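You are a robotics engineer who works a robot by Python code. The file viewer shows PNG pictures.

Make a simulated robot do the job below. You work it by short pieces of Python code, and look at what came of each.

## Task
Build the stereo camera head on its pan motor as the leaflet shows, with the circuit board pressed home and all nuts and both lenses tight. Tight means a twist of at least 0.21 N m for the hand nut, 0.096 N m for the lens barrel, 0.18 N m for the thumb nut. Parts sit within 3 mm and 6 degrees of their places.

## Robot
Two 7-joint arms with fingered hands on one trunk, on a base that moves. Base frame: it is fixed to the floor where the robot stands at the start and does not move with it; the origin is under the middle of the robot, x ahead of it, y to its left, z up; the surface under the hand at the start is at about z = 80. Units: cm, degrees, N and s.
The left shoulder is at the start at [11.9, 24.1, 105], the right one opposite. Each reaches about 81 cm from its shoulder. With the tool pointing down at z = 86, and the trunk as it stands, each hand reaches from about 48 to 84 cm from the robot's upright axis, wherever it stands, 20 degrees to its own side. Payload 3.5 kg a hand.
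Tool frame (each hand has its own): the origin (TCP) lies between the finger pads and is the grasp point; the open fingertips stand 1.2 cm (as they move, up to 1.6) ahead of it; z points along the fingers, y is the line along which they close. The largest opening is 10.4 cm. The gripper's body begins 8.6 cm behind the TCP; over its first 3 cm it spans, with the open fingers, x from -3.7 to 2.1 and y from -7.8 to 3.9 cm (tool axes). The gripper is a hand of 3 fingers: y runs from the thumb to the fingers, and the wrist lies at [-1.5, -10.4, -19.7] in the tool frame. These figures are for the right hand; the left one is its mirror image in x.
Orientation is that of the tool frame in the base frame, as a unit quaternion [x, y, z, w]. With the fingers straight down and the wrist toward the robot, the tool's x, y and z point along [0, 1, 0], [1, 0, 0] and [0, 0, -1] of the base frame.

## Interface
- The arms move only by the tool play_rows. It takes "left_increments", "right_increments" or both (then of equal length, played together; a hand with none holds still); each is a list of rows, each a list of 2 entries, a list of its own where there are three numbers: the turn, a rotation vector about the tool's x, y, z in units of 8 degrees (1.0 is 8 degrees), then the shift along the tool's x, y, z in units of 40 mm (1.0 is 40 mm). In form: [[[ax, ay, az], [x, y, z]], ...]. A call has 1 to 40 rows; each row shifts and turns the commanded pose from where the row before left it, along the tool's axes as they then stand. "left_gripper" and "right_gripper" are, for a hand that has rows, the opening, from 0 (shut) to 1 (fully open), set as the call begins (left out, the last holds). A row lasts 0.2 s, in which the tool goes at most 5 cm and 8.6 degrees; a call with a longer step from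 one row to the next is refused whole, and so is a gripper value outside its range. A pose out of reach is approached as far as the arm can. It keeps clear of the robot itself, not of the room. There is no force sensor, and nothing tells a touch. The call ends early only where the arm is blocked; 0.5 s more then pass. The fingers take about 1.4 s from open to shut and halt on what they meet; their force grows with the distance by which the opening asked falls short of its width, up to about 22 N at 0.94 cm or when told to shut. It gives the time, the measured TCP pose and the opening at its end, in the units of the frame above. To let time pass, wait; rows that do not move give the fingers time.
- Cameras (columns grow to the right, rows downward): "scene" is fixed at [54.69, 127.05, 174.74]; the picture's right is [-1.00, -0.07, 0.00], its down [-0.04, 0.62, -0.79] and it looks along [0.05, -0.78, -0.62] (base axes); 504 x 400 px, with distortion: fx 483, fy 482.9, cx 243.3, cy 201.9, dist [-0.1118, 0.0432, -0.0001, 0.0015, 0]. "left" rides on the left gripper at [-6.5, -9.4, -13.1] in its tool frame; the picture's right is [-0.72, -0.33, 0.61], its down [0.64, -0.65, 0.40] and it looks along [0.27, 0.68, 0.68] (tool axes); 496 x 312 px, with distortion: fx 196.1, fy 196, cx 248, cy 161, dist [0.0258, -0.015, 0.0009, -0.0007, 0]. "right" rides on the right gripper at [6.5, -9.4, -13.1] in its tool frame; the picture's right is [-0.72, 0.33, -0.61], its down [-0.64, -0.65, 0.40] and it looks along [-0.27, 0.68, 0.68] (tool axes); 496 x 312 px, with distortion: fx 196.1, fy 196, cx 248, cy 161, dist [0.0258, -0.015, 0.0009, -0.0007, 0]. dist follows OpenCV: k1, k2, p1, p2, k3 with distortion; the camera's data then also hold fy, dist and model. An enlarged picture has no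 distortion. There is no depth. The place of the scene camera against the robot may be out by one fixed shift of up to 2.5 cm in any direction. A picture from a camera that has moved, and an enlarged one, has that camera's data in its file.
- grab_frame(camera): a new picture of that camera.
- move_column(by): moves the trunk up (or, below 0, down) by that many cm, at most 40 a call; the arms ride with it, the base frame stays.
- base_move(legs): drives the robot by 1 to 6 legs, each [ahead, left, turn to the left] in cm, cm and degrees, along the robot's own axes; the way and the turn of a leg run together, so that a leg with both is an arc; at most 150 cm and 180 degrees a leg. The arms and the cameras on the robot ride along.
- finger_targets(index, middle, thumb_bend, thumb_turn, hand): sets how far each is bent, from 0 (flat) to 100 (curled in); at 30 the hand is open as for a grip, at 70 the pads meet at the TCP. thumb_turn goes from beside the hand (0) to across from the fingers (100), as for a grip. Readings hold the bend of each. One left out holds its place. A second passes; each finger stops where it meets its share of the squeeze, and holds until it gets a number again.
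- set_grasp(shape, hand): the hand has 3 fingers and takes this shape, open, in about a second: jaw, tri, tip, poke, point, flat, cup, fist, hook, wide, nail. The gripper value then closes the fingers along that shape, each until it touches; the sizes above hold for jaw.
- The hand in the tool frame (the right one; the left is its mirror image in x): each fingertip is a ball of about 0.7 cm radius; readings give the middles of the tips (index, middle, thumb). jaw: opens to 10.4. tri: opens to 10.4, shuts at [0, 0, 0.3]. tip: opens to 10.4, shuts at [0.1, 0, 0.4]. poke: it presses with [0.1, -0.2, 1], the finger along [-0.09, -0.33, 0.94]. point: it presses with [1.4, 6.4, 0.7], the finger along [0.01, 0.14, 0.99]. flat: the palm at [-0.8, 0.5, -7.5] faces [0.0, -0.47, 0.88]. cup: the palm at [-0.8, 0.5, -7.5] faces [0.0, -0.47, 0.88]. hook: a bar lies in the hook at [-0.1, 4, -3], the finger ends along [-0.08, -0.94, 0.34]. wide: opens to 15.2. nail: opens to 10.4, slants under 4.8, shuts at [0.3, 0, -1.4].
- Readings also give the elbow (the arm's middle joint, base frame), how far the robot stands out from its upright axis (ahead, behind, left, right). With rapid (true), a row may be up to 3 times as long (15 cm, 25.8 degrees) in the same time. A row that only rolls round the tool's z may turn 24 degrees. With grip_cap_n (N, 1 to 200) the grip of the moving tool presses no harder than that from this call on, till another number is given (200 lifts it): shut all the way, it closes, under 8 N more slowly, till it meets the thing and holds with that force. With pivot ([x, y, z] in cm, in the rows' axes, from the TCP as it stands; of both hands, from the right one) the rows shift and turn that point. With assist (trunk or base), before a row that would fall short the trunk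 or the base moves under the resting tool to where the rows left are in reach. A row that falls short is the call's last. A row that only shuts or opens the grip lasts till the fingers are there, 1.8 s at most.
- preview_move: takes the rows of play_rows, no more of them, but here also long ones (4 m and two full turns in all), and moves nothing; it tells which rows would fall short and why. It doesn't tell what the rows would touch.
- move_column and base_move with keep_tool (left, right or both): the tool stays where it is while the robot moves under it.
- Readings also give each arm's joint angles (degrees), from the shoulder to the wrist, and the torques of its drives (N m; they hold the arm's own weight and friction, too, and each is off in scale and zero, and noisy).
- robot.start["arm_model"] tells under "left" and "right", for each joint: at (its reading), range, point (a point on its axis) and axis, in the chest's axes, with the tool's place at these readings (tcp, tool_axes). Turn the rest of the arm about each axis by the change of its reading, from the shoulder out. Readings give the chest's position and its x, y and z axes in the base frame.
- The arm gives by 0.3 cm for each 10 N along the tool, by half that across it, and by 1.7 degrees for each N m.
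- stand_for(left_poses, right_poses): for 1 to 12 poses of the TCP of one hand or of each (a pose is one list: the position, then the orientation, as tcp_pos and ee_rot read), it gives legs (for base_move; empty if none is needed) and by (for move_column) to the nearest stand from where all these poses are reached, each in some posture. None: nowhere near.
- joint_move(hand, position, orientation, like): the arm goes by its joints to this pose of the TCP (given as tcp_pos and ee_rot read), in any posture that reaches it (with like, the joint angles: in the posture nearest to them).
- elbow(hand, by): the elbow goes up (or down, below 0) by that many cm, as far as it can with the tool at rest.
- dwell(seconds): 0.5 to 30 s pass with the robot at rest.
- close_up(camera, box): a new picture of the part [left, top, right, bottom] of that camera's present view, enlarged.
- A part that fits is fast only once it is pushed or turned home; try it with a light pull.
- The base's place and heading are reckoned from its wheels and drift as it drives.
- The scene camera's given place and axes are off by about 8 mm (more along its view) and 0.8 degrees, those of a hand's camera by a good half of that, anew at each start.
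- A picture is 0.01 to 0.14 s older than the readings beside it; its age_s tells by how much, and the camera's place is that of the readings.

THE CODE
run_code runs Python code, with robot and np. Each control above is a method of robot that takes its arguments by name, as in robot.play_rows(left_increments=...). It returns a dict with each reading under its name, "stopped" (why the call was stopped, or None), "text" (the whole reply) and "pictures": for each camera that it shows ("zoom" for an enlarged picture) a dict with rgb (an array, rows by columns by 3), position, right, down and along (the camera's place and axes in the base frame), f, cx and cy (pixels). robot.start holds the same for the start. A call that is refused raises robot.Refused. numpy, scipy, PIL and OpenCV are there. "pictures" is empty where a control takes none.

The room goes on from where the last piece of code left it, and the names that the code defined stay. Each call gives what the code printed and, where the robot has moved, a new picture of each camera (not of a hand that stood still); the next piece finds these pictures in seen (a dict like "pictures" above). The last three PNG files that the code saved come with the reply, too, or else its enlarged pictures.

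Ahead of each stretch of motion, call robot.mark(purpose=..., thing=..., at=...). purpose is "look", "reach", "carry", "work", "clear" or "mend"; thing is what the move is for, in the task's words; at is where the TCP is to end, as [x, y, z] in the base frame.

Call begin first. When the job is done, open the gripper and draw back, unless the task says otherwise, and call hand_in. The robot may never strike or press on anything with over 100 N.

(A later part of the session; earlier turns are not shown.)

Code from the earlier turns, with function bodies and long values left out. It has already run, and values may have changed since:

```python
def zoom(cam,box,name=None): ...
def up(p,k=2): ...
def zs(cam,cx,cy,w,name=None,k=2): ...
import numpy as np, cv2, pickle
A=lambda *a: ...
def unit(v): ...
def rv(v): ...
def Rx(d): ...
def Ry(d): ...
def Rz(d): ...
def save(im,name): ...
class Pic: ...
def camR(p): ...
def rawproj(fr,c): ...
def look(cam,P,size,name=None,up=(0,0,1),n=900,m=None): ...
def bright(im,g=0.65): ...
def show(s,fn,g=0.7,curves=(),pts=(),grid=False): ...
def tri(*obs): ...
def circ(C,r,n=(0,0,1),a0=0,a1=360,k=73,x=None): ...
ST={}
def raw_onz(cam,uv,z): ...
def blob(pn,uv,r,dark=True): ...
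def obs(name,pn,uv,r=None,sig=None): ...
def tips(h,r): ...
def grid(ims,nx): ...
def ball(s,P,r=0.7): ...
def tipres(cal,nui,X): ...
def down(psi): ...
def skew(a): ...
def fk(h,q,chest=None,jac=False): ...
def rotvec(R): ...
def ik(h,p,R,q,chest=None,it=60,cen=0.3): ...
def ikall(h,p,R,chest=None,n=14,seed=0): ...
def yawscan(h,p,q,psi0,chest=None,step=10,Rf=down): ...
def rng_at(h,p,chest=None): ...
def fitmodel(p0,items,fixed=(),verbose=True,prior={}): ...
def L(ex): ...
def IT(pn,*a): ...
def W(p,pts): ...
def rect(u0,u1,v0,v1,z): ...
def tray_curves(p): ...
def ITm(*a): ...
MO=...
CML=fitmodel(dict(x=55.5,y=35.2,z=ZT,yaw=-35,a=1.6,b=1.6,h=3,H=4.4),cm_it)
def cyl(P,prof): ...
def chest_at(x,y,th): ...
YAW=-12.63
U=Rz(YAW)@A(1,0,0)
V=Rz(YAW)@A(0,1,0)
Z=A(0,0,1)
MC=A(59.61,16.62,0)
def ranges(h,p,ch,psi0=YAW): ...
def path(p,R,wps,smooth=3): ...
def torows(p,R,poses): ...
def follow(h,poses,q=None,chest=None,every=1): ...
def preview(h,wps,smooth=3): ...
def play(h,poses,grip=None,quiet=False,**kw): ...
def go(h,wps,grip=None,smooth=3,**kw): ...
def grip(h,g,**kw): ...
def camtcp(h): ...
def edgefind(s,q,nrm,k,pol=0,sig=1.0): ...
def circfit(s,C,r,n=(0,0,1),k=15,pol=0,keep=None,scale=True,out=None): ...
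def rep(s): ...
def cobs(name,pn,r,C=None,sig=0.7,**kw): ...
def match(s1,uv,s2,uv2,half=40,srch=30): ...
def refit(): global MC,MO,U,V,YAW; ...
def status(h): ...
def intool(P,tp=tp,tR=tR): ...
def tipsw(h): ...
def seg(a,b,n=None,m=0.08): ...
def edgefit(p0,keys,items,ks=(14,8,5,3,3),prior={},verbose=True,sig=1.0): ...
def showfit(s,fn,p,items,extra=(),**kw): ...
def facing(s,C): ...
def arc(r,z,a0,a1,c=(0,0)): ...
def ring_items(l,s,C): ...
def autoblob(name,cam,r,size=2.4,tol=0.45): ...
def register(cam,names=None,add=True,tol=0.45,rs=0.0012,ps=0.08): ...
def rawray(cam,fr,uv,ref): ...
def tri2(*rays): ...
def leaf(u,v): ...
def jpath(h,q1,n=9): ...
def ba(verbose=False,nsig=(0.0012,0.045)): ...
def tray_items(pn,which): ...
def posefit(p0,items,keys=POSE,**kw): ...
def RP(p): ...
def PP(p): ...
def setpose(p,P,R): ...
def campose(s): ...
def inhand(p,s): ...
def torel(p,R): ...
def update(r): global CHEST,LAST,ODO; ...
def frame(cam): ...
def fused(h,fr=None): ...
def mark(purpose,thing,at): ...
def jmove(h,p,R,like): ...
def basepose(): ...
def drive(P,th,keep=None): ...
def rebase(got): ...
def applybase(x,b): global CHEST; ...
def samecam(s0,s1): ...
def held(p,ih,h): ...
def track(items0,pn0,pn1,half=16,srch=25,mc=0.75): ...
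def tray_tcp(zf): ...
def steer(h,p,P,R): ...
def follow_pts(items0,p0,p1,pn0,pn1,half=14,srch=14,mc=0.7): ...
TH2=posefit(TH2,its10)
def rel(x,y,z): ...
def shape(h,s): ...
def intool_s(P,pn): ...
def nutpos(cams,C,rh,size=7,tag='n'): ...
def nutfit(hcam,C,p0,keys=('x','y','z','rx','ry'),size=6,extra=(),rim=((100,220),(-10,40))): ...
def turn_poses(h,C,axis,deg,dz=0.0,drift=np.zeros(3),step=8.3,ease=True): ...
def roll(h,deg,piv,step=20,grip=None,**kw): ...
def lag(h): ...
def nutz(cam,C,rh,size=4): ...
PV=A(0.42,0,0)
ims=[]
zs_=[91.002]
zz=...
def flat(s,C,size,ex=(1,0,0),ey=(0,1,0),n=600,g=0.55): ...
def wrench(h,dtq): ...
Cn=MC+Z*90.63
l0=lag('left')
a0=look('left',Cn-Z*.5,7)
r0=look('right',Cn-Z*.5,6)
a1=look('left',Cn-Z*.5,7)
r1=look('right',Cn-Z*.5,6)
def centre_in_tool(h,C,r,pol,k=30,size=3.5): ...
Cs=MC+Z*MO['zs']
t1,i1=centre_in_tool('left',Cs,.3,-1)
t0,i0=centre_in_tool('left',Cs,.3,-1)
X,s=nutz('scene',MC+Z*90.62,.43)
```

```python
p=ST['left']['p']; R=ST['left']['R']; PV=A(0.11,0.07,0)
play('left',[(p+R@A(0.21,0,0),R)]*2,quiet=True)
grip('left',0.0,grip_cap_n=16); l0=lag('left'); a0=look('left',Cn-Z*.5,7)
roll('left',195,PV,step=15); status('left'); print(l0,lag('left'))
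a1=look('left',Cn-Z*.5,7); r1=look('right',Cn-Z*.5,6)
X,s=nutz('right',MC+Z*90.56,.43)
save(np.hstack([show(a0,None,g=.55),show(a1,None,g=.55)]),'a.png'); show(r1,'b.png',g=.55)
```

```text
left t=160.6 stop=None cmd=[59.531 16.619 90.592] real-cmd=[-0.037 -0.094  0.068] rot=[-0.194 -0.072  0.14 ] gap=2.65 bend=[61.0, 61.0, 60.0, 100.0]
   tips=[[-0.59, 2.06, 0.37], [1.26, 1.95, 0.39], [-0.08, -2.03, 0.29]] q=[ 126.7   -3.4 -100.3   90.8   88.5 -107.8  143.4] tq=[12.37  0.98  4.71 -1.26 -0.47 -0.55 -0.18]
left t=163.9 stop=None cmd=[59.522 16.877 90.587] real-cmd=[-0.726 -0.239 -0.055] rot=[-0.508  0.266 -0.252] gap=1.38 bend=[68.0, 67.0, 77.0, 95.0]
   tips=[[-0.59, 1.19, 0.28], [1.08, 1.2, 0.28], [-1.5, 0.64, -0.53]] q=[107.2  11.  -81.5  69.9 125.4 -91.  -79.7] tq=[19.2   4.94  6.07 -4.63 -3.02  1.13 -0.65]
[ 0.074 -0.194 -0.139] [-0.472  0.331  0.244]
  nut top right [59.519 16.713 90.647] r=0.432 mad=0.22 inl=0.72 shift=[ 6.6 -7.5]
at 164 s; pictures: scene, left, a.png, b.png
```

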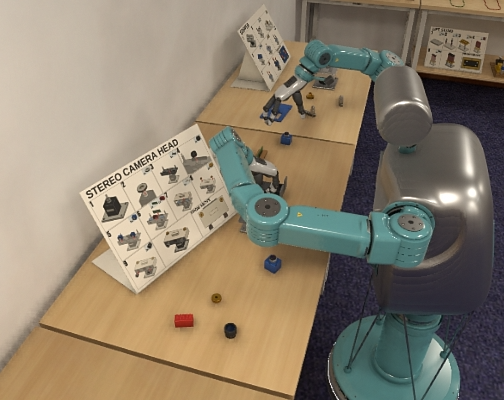

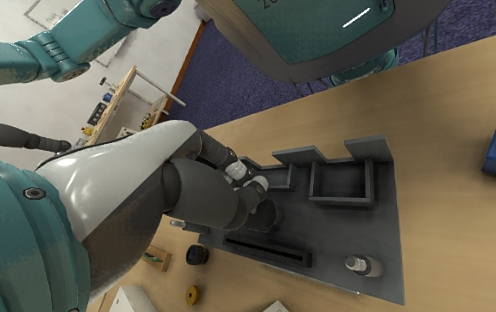

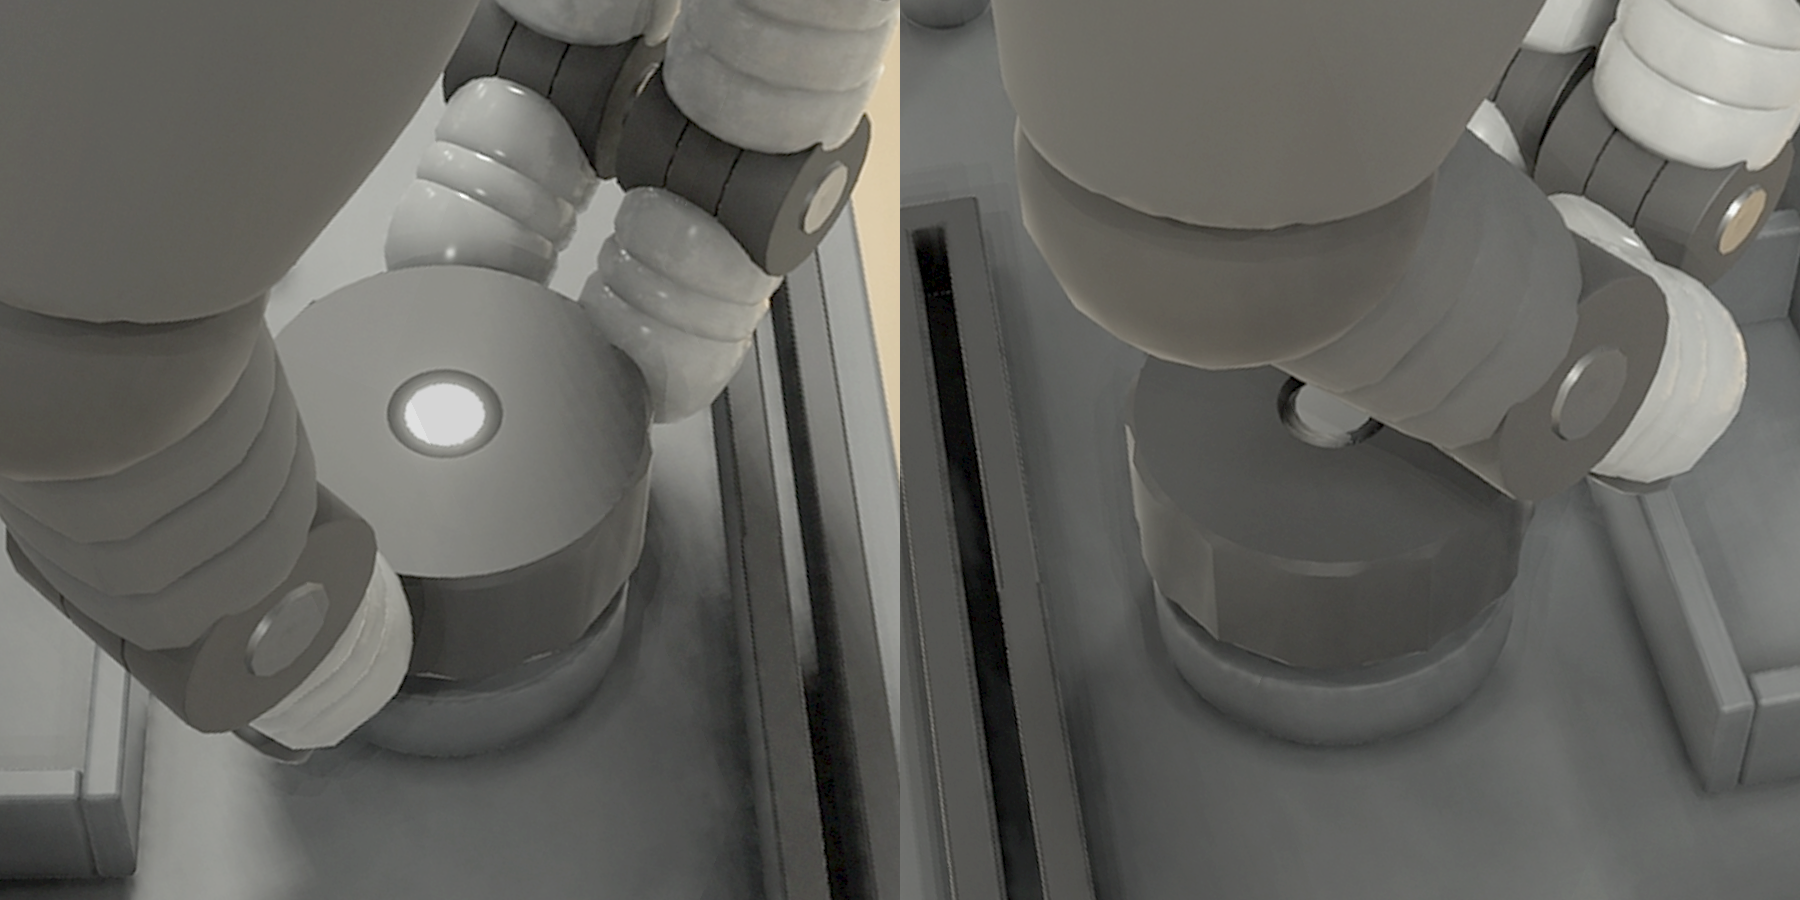

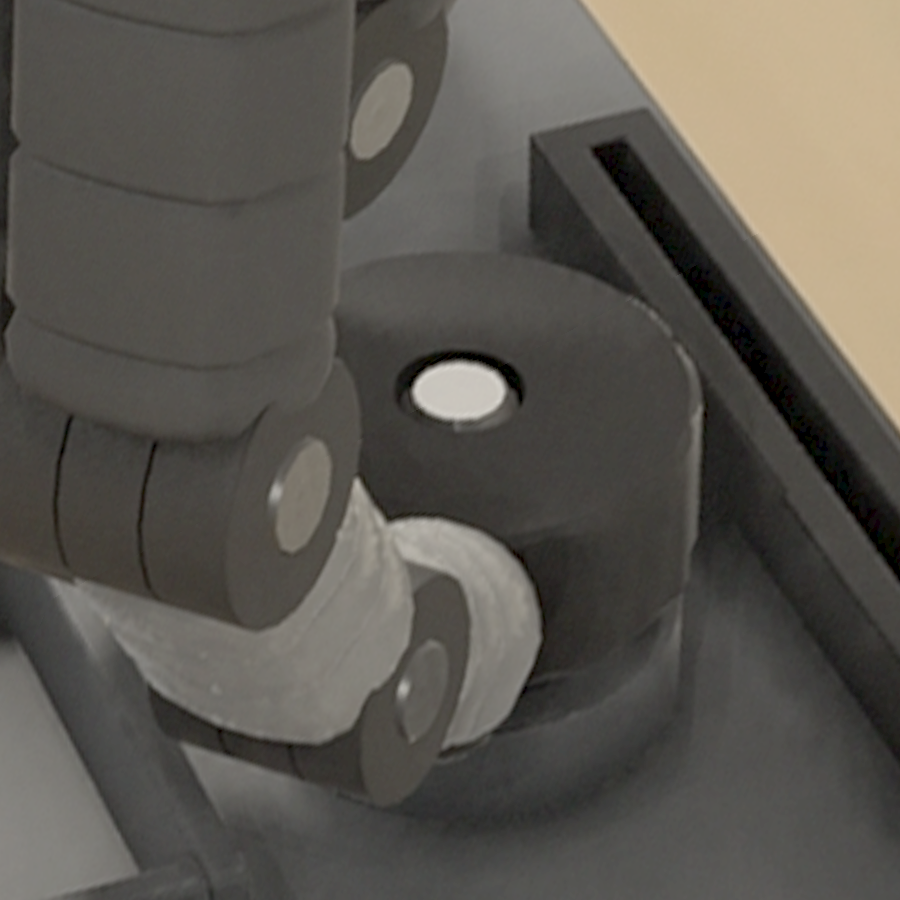

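```python
def wrench(h,q,dtq,C):
    p,R,J,P=fk(h,q,jac=True); J=J.copy(); J[:3]/=100; w=1/A(.7,.7,.5,.5,.2,.2,.06); Mx=J.T*w[:,None]
    x=np.linalg.lstsq(Mx,A(dtq)*w,rcond=None)[0]; cov=np.linalg.inv(Mx.T@Mx); T=np.c_[skew((p-C)/100),np.eye(3)]
    return x[:3],T@x,np.sqrt(np.diag(T@cov@T.T))
qq=ST['left']['q'].copy(); tq1=ST['left']['tq'].copy()
grip('left',0.45)
print('now      ',wrench('left',qq,tq1-ST['left']['tq'],Cn))
print('22N +15  ',wrench('left',A(108.,6.2,-81.6,62.4,125.6,-101.5,-93.2),A(15.68,-3.65,6.12,0.64,0.67,2.21,-0.69)-A(15.01,0.11,4.6,0.76,0.28,-0.03,-0.08),Cn))
print('12N last ',wrench('left',qq,A(15.87,-2.22,6.19,-0.31,0.19,1.8,-0.41)-ST['left']['tq'],Cn))
print('12N free ',wrench('left',qq,A(15.32,-1.96,5.85,1.27,1.44,0.07,-0.07)-ST['left']['tq'],Cn))
a=look('left',Cn-Z*.5,7); r2=look('right',Cn-Z*.5,6); show(a,'a.png',g=.55); show(r2,'b.png',g=.55)
```

```text
left t=165.4 stop=None cmd=[59.522 16.877 90.587] real-cmd=[-0.054 -0.067  0.09 ] rot=[-0.16  -0.026  0.136] gap=4.84 bend=[52.0, 52.0, 51.0, 100.0]
   tips=[[-0.62, 3.12, 0.42], [1.09, 3.06, 0.36], [-0.04, -3.04, 0.33]] q=[107.6  10.8 -81.4  68.8 125.1 -91.7 -79.9] tq=[15.05 -0.51  4.94  0.32  0.41  0.02 -0.1 ]
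now       (array([20.163, -2.275,  3.989]), array([ 0.494, -0.047, -0.271]), array([0.65 , 0.603, 0.435]))
22N +15   (array([  4.386, -14.149,   0.475]), array([ 0.666,  0.512, -0.673]), array([0.719, 0.677, 0.445]))
12N last  (array([ 3.327, -8.42 ,  0.441]), array([ 0.159, -0.011, -0.08 ]), array([0.65 , 0.603, 0.435]))
12N free  (array([-3.454, -0.957,  2.084]), array([-0.085,  0.097, -0.049]), array([0.65 , 0.603, 0.435]))
at 165 s; pictures: scene, left, a.png, b.png
```

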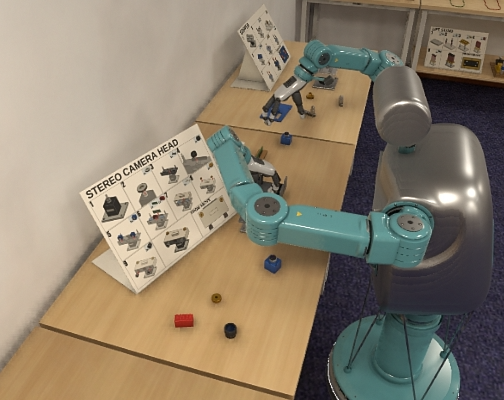

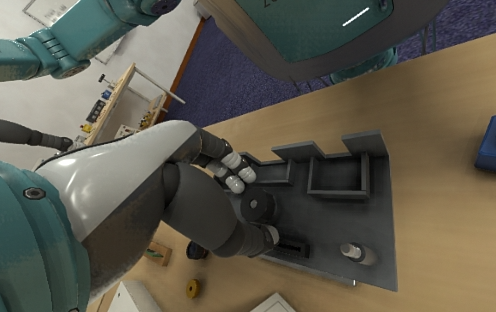

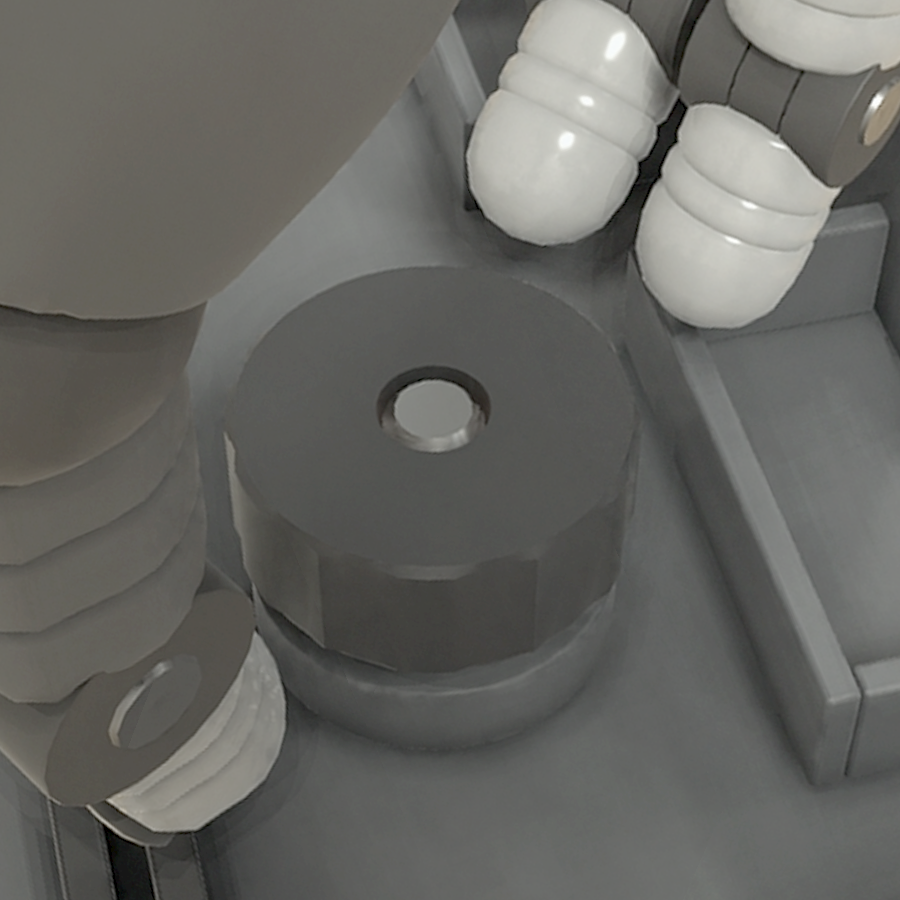

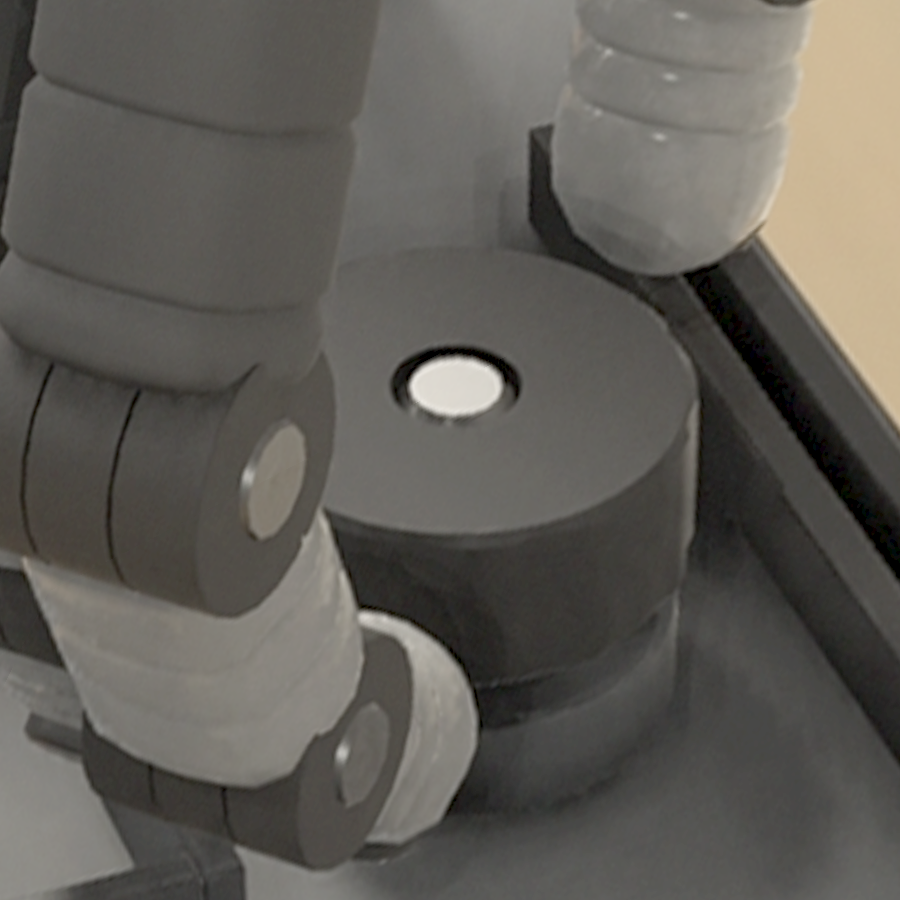

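```python
def wrench(h,q,dtq,C,axis=Z):
    "force and twist about the axis through C, tipping moments taken as small"
    p,R,J,P=fk(h,q,jac=True); J=J.copy(); J[:3]/=100; w=1/A(.7,.7,.5,.5,.2,.2,.06); T=np.c_[skew((p-C)/100),np.eye(3)]
    N=np.eye(3)-np.outer(axis,axis); Mx=np.vstack([J.T*w[:,None],N@T/0.06])
    x=np.linalg.lstsq(Mx,np.r_[A(dtq)*w,0,0,0],rcond=None)[0]; cov=np.linalg.inv(Mx.T@Mx); g=axis@T
    return np.round(x[:3],1),round(float(g@x),2),round(float(np.sqrt(g@cov@g)),2)
print('22N +15  ',wrench('left',A(108.,6.2,-81.6,62.4,125.6,-101.5,-93.2),A(15.68,-3.65,6.12,0.64,0.67,2.21,-0.69)-A(15.01,0.11,4.6,0.76,0.28,-0.03,-0.08),Cn))
print('12N last ',wrench('left',qq,A(15.87,-2.22,6.19,-0.31,0.19,1.8,-0.41)-ST['left']['tq'],Cn))
print('12N free ',wrench('left',qq,A(15.32,-1.96,5.85,1.27,1.44,0.07,-0.07)-ST['left']['tq'],Cn))
t1,i1=centre_in_tool('left',Cs,.3,-1)
mark('work','hand nut',MC+Z*90.3)
p=ST['left']['p']; R=ST['left']['R']; Cc=p+R@A(t1[0],t1[1],0); R2=down(YAW-68); p2=Cc-R2@A(0.12,0,0); p2[2]=90.28
go('left',[(p2+Z*0.3,R2,2,8.3),(p2,R2,0.3)],grip=0.40)
t1,i1=centre_in_tool('left',Cs,.3,-1); tq0=ST['left']['tq'].copy()
a=look('left',Cn-Z*.5,7); r2=look('right',Cn-Z*.5,6); show(a,'a.png',g=.55); show(r2,'b.png',g=.55)
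```

```text
22N +15   (array([  1.5, -11. ,  -0.1]), -0.27, 0.08)
12N last  (array([ 3.1, -7.8,  0.2]), -0.01, 0.08)
12N free  (array([-3.7, -1.2,  2.3]), -0.06, 0.08)
  in tool [ 0.156 -0.053  0.061] r=0.299 mad=0.18 inl=0.82 shift=[-15.9   0.8]
left t=168.2 stop=None cmd=[59.522 16.742 90.28 ] real-cmd=[0.039 0.122 0.021] rot=[-0.128 -0.004  0.248] gap=4.11 bend=[55.0, 55.0, 55.0, 100.0]
   tips=[[-0.61, 2.67, 0.43], [1.09, 2.72, 0.24], [0.03, -2.89, 0.29]] q=[120.1  28.6 -98.1 107.1  94.5 -48.7  11.6] tq=[13.13 -0.48  6.09 -0.96 -0.18  0.57 -0.16]
  in tool [ 0.007  0.015 -0.319] r=0.300 mad=0.12 inl=0.93 shift=[-18.8   1. ]
at 168 s; pictures: scene, left, a.png, b.png
```

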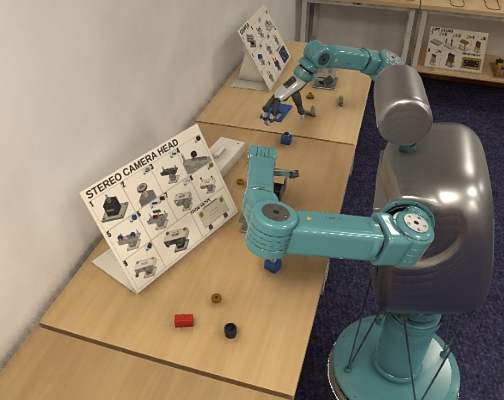

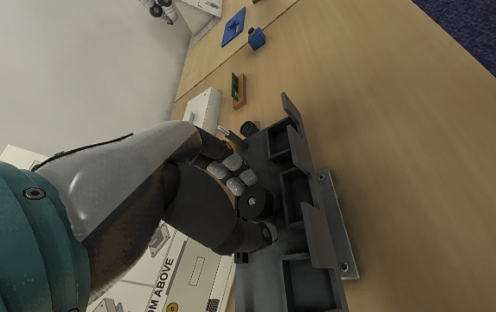

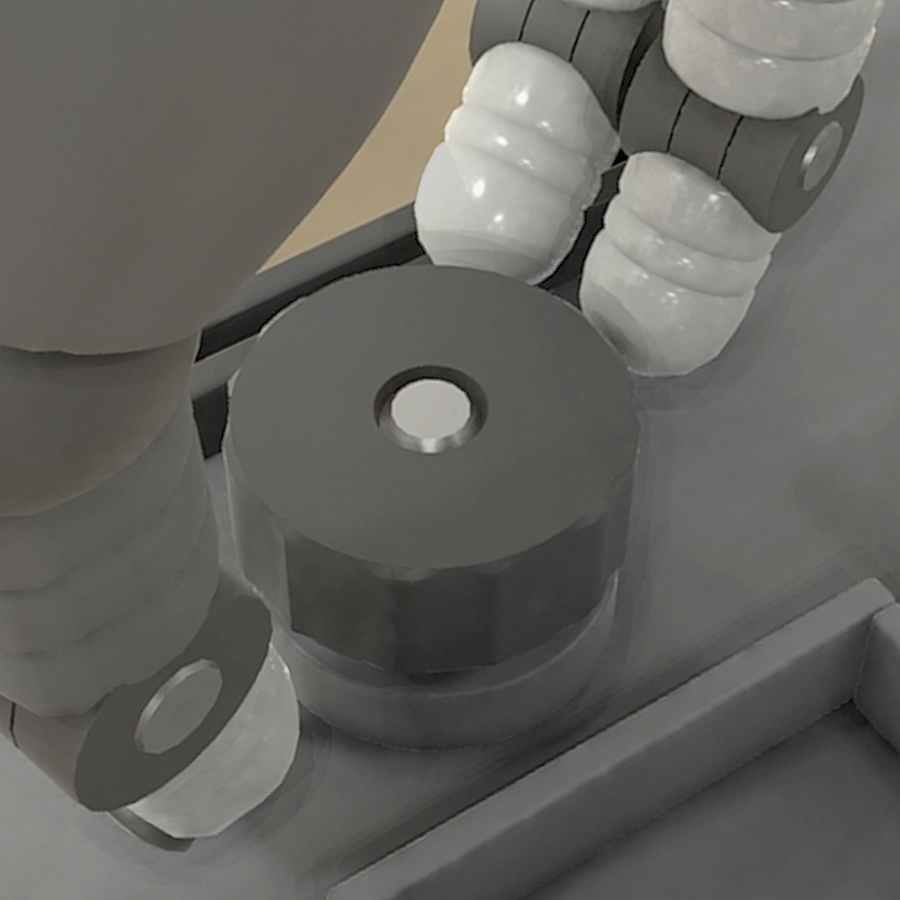

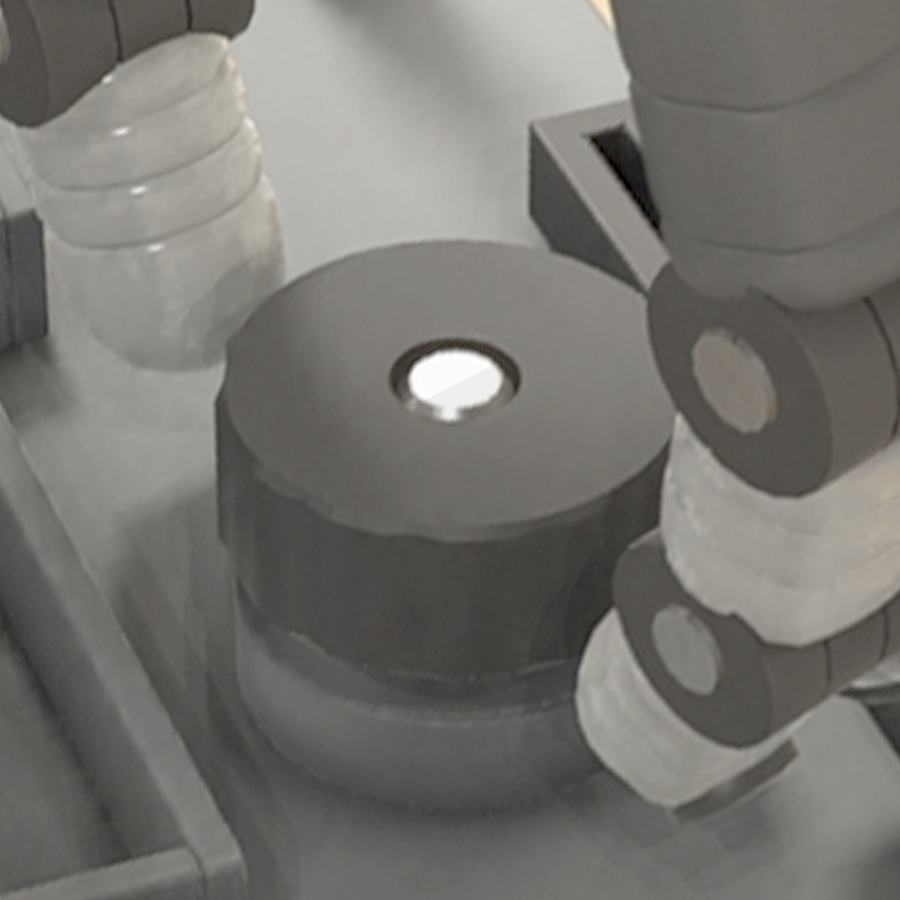

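```python
def camfixed(h,Ct,size,n=600,ref=None):
    tp,tR=fused(h); return look(h,tp+tR@A(Ct),size,n=n,up=-tR[:,2])
grip('left',0.0,grip_cap_n=200); PV=A(0.0,0.02,0); ims=[]; rms=[]
def snap():
    s=camfixed('left',(0,0,0.3),5,n=450); ims.append(show(s,None,g=.5)); rms.append(show(look('right',Cn-Z*.6,4.5,n=450),None,g=.5))
    w=wrench('left',ST['left']['q'],ST['left']['tq']-tq0,Cn); print(' wrench',w,'lag',lag('left'),'tips',ST['left']['tips'].tolist(),ST['left']['bend']); return w
snap()
for k in range(3):
    roll('left',7,PV,step=3.5); w=snap()
    if w[1]<-0.45 or ST['left']['tips'][2][0]<-0.7: break
save(grid(ims+rms,len(ims)),'a.png')
```

```text
left t=169.6 stop=None cmd=[59.522 16.742 90.28 ] real-cmd=[0.029 0.148 0.047] rot=[-0.084 -0.116  0.135] gap=2.62 bend=[60.0, 62.0, 60.0, 100.0]
   tips=[[-0.55, 1.96, 0.45], [1.15, 1.75, 0.25], [-0.04, -2.01, 0.39]] q=[120.1  28.6 -98.1 107.1  94.5 -48.7  11.5] tq=[12.33 -0.26  5.82 -0.47 -0.28  0.93 -0.08]
 wrench (array([ 0.1, -2.3, -1.7]), 0.07, 0.09) lag [-0.102  0.1   -0.135] tips [[-0.55, 1.96, 0.45], [1.15, 1.75, 0.25], [-0.04, -2.01, 0.39]] [60.0, 62.0, 60.0, 100.0]
 wrench (array([-3.5, -1.1, -0.6]), -0.02, 0.09) lag [-0.315  0.27  -0.602] tips [[-0.48, 1.95, 0.32], [1.1, 1.78, 0.26], [-0.21, -1.92, 0.33]] [60.0, 63.0, 61.0, 100.0]
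 wrench (array([-2.9, -2.6,  1.2]), -0.21, 0.09) lag [-0.216  0.032 -0.456] tips [[-0.48, 1.95, 0.32], [1.22, 1.59, 0.28], [-0.36, -1.92, 0.36]] [60.0, 64.0, 60.0, 100.0]
 wrench (array([-3.2, -2.5,  0.6]), -0.25, 0.09) lag [-0.289 -0.006 -0.901] tips [[-0.48, 1.95, 0.32], [1.22, 1.59, 0.28], [-0.38, -1.89, 0.3]] [60.0, 64.0, 61.0, 100.0]
at 173 s; pictures: scene, left, a.png
```

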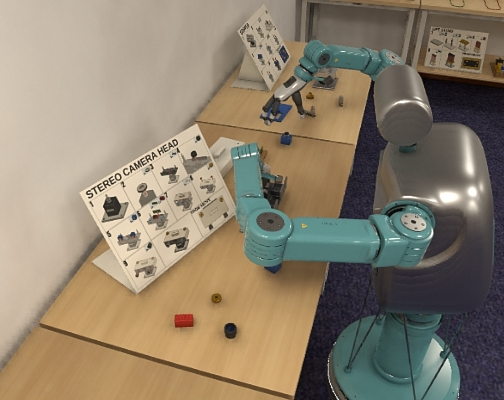

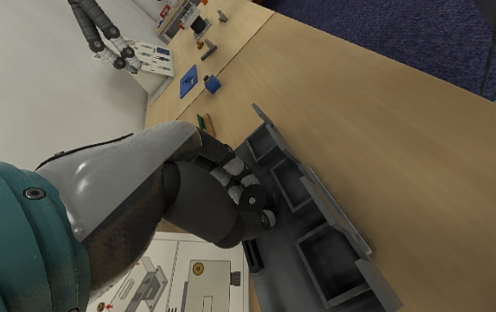

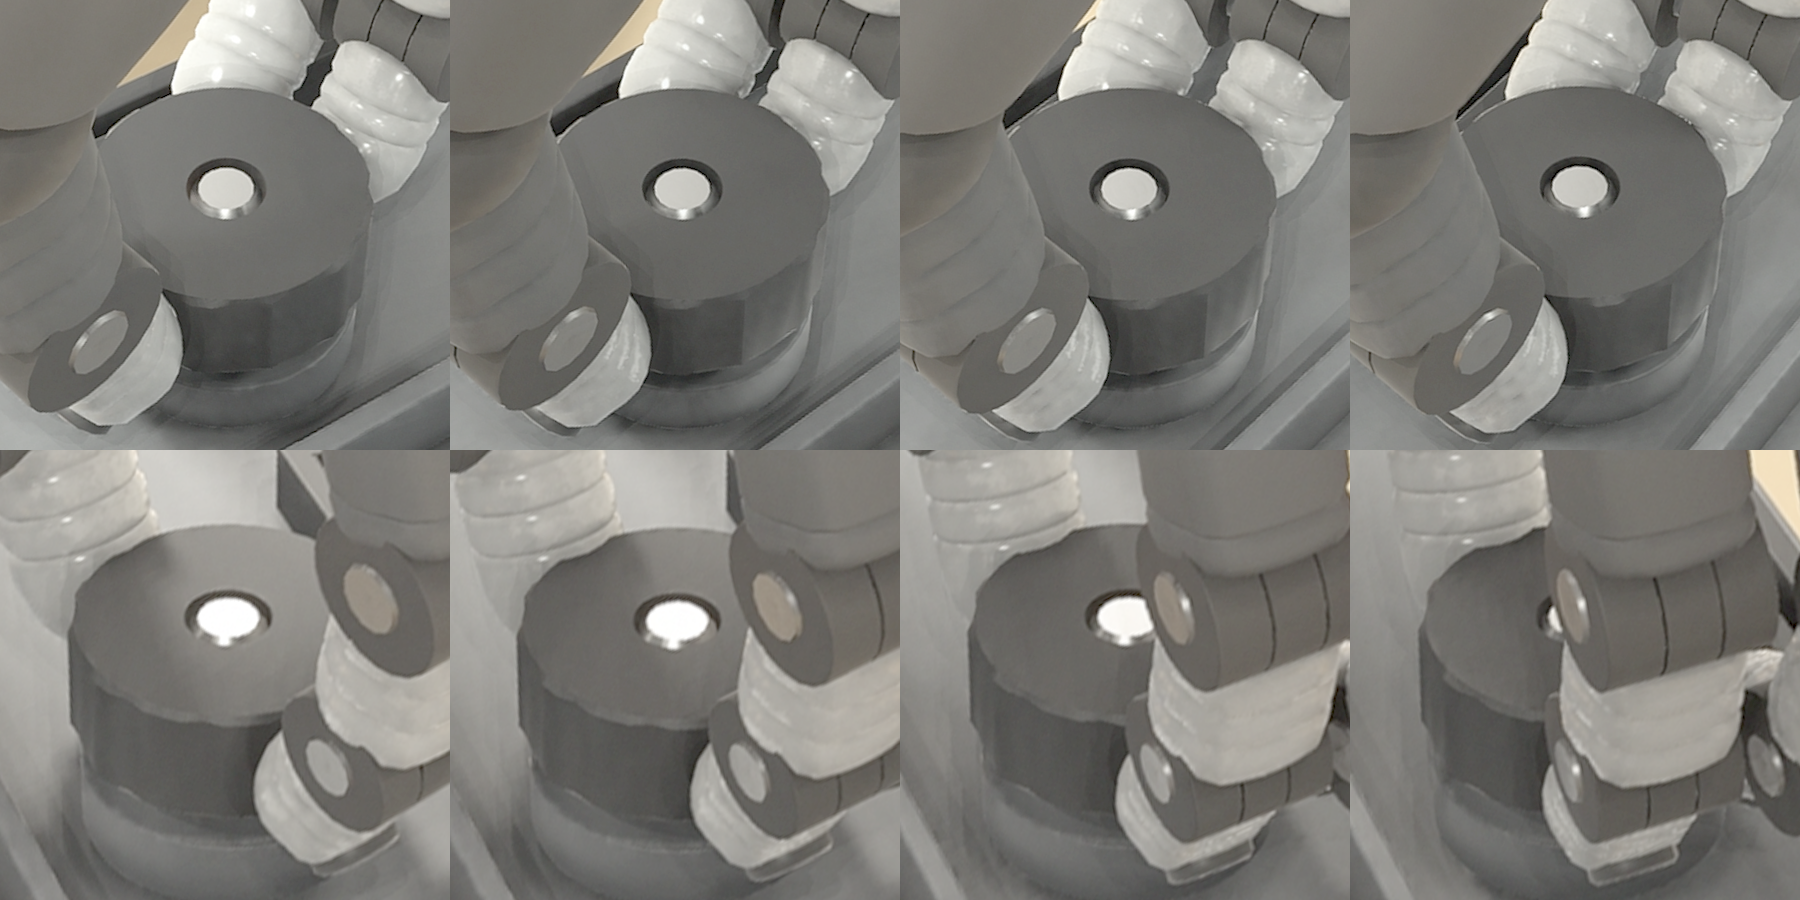

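```python
ims=[];rms=[]
roll('left',8,PV,step=4); snap(); tq1=ST['left']['tq'].copy(); l1=lag('left')
mark('clear','hand nut',MC+Z*97)
grip('left',0.42); print(wrench('left',ST['left']['q'],tq1-ST['left']['tq'],Cn),l1-lag('left')); snap()
save(grid(ims+rms,len(ims)),'a.png')
```

```text
wrench (array([-3.1, -2.5,  2. ]), -0.39, 0.09) lag [-0.194  0.035 -1.039] tips [[-0.48, 1.95, 0.32], [1.22, 1.59, 0.28], [-0.22, -1.9, 0.43]] [60.0, 64.0, 60.0, 100.0]
left t=175.3 stop=None cmd=[59.532 16.742 90.28 ] real-cmd=[-0.078 -0.02   0.092] rot=[-0.22   0.049  0.112] gap=4.43 bend=[53.0, 54.0, 54.0, 100.0]
   tips=[[-0.59, 2.95, 0.44], [1.08, 2.98, 0.33], [0.01, -3.07, 0.35]] q=[112.3  25.  -89.1  93.2 115.5 -61.1 -33.7] tq=[13.38 -0.39  5.63 -0.38  0.11  0.53 -0.14]
(array([-1.9, -2.8,  2. ]), -0.37, 0.09) [ 0.03   0.007 -0.928]
 wrench (array([-1.2,  0.3, -0. ]), -0.02, 0.09) lag [-0.224  0.028 -0.112] tips [[-0.59, 2.95, 0.44], [1.08, 2.98, 0.33], [0.01, -3.07, 0.35]] [53.0, 54.0, 54.0, 100.0]
at 175 s; pictures: scene, left, a.png
```

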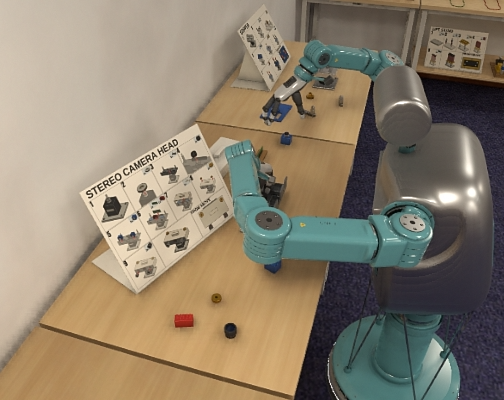

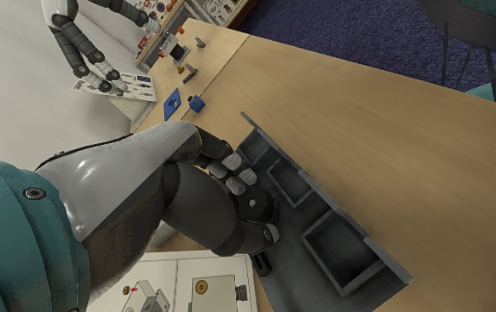

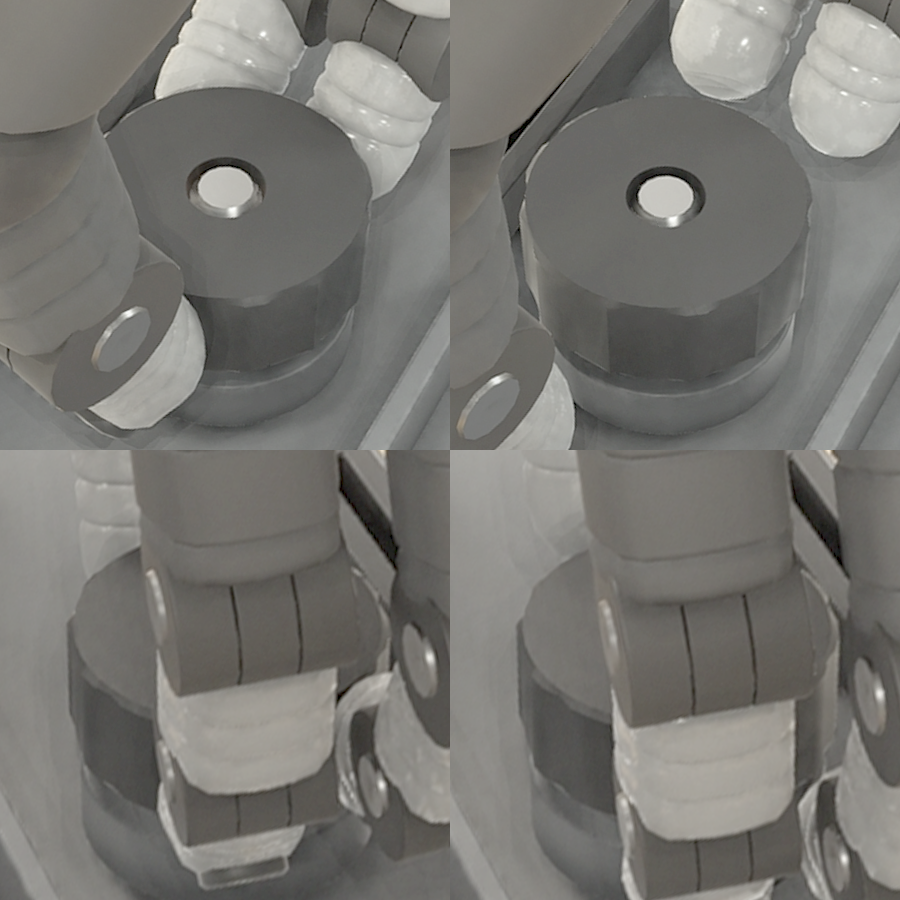

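```python
p=ST['left']['p']; R=ST['left']['R']
CML=fitmodel(CML,ITm(('c_s0','0,0,H',(251,141),'-a,b,h',(292,328),'-a,b,0',(292,474),'a,b,h',(85,230),'a,b,0',(87,375),'-a,-b,h',(418,199),'-a,-b,0',(415,345),'a,-b,h',(211,100)),
 ('c_l0','0,0,H',(248,164),'-a,b,h',(83,259),'-a,b,0',(91,369),'-a,-b,h',(270,362),'-a,-b,0',(269,470),'a,-b,h',(412,186),'a,-b,0',(406,298),'a,b,h',(229,86))))
BETA=33
def modgrip(hand,sgn):
    "tool pose in the module's frame (a, b, mount axis); sgn: which b face ends on top"
    m=A(0,0,1); bh=A(0,sgn,0); y=np.cross(bh,m)*(1 if hand=='left' else -1); z=-np.sin(np.radians(BETA))*m-np.cos(np.radians(BETA))*bh
    R=np.c_[np.cross(y,z),y,z]; contact=bh*(2.2-1.54)+m*(2.93-1.85); return contact-0.4*z,R
gp,gR=modgrip('left',1); Rpk=RP(CML)@gR; ppk=W(CML,gp); print(ppk,Rpk)
Rmod=np.c_[-V,Z,-U]; print(np.linalg.det(Rmod))
Pmod=MC+V*6.6+U*(-4.837+0.085+2.93)+Z*(88.2+1.54)
Rpl=Rmod@gR; ppl=Pmod+Rmod@gp; print(ppl,Rpl)
wps=[(ppk-Rpk[:,2]*6+Z*9,Rpk,4),(ppk-Rpk[:,2]*3.5,Rpk,3)]
up=[(p+Z*8,R,2.5),(p+Z*10+V*8-U*3,Rz(12)@R,3.5)]
preview('left',up+wps+[(ppk,None),(ppk+Z*6,None),(ppl+Z*8+V*3-U*2,Rpl),(ppl,None)])
go('left',up)
register('left'); register('right')
a=look('right',MC+Z*89,21,'t_r12',n=1100); b=look('scene',MC+Z*89,18,'t_s12',n=1000); c=look('left',MC+Z*89,26,'t_l12',n=1100)
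show(a,'a.png',curves=tray_curves(TH2)); show(b,'b.png',curves=tray_curves(TH2)); show(c,'c.png',curves=tray_curves(TH2))
```

```text
x=55.346(0.01), y=35.242(0.01), z=80.019(0.02), yaw=-33.840(0.17), a=1.742(0.01), b=1.534(0.01), h=2.912(0.02), H=4.323(0.03)
 rms 1.3 []
[55.9   36.068 81.317] [[ 0.303  0.831 -0.467]
 [ 0.452 -0.557 -0.697]
 [-0.839  0.    -0.545]]
0.9999999999999998
[57.863 23.866 90.735] [[ 0.819 -0.218  0.532]
 [-0.183 -0.976 -0.119]
 [ 0.545  0.    -0.839]]
  own IK: worst err 0.00, least margin 7, end q [ 97.  45. -73. 136.  64. -63.  -8.]
23 rows: every row is in reach
left fingertips at the last pose, as now bent (base frame): [[57.0, 21.5, 90.1], [58.4, 21.2, 91.2], [58.7, 27.2, 90.6]]
left t=177.6 stop=None cmd=[ 58.345  25.203 100.28 ] real-cmd=[-0.142  0.064  0.029] rot=[-0.16  -0.284  0.257] gap=4.42 bend=[53.0, 54.0, 52.0, 100.0]
   tips=[[-0.59, 2.95, 0.44], [1.08, 2.98, 0.33], [-0.08, -3.02, 0.27]] q=[125.4  41.4 -85.  106.4 120.4 -67.  -18.8] tq=[11.43 -1.64  5.13 -1.67  0.07  0.5  -0.16]
register l67 shift [-0.005 -0.04   0.024] rot [-0.014 -0.001 -0.048] {'sFL': [-0.03, -0.01], 'sFR': [0.05, 0.01]}
register r68 shift [-0.004 -0.002 -0.073] rot [-0.01   0.021 -0.004] {'sFR': [0.01, 0.0], 'tnR': [-0.01, 0.01]}
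at 178 s; pictures: scene, left, a.png, b.png, c.png
```

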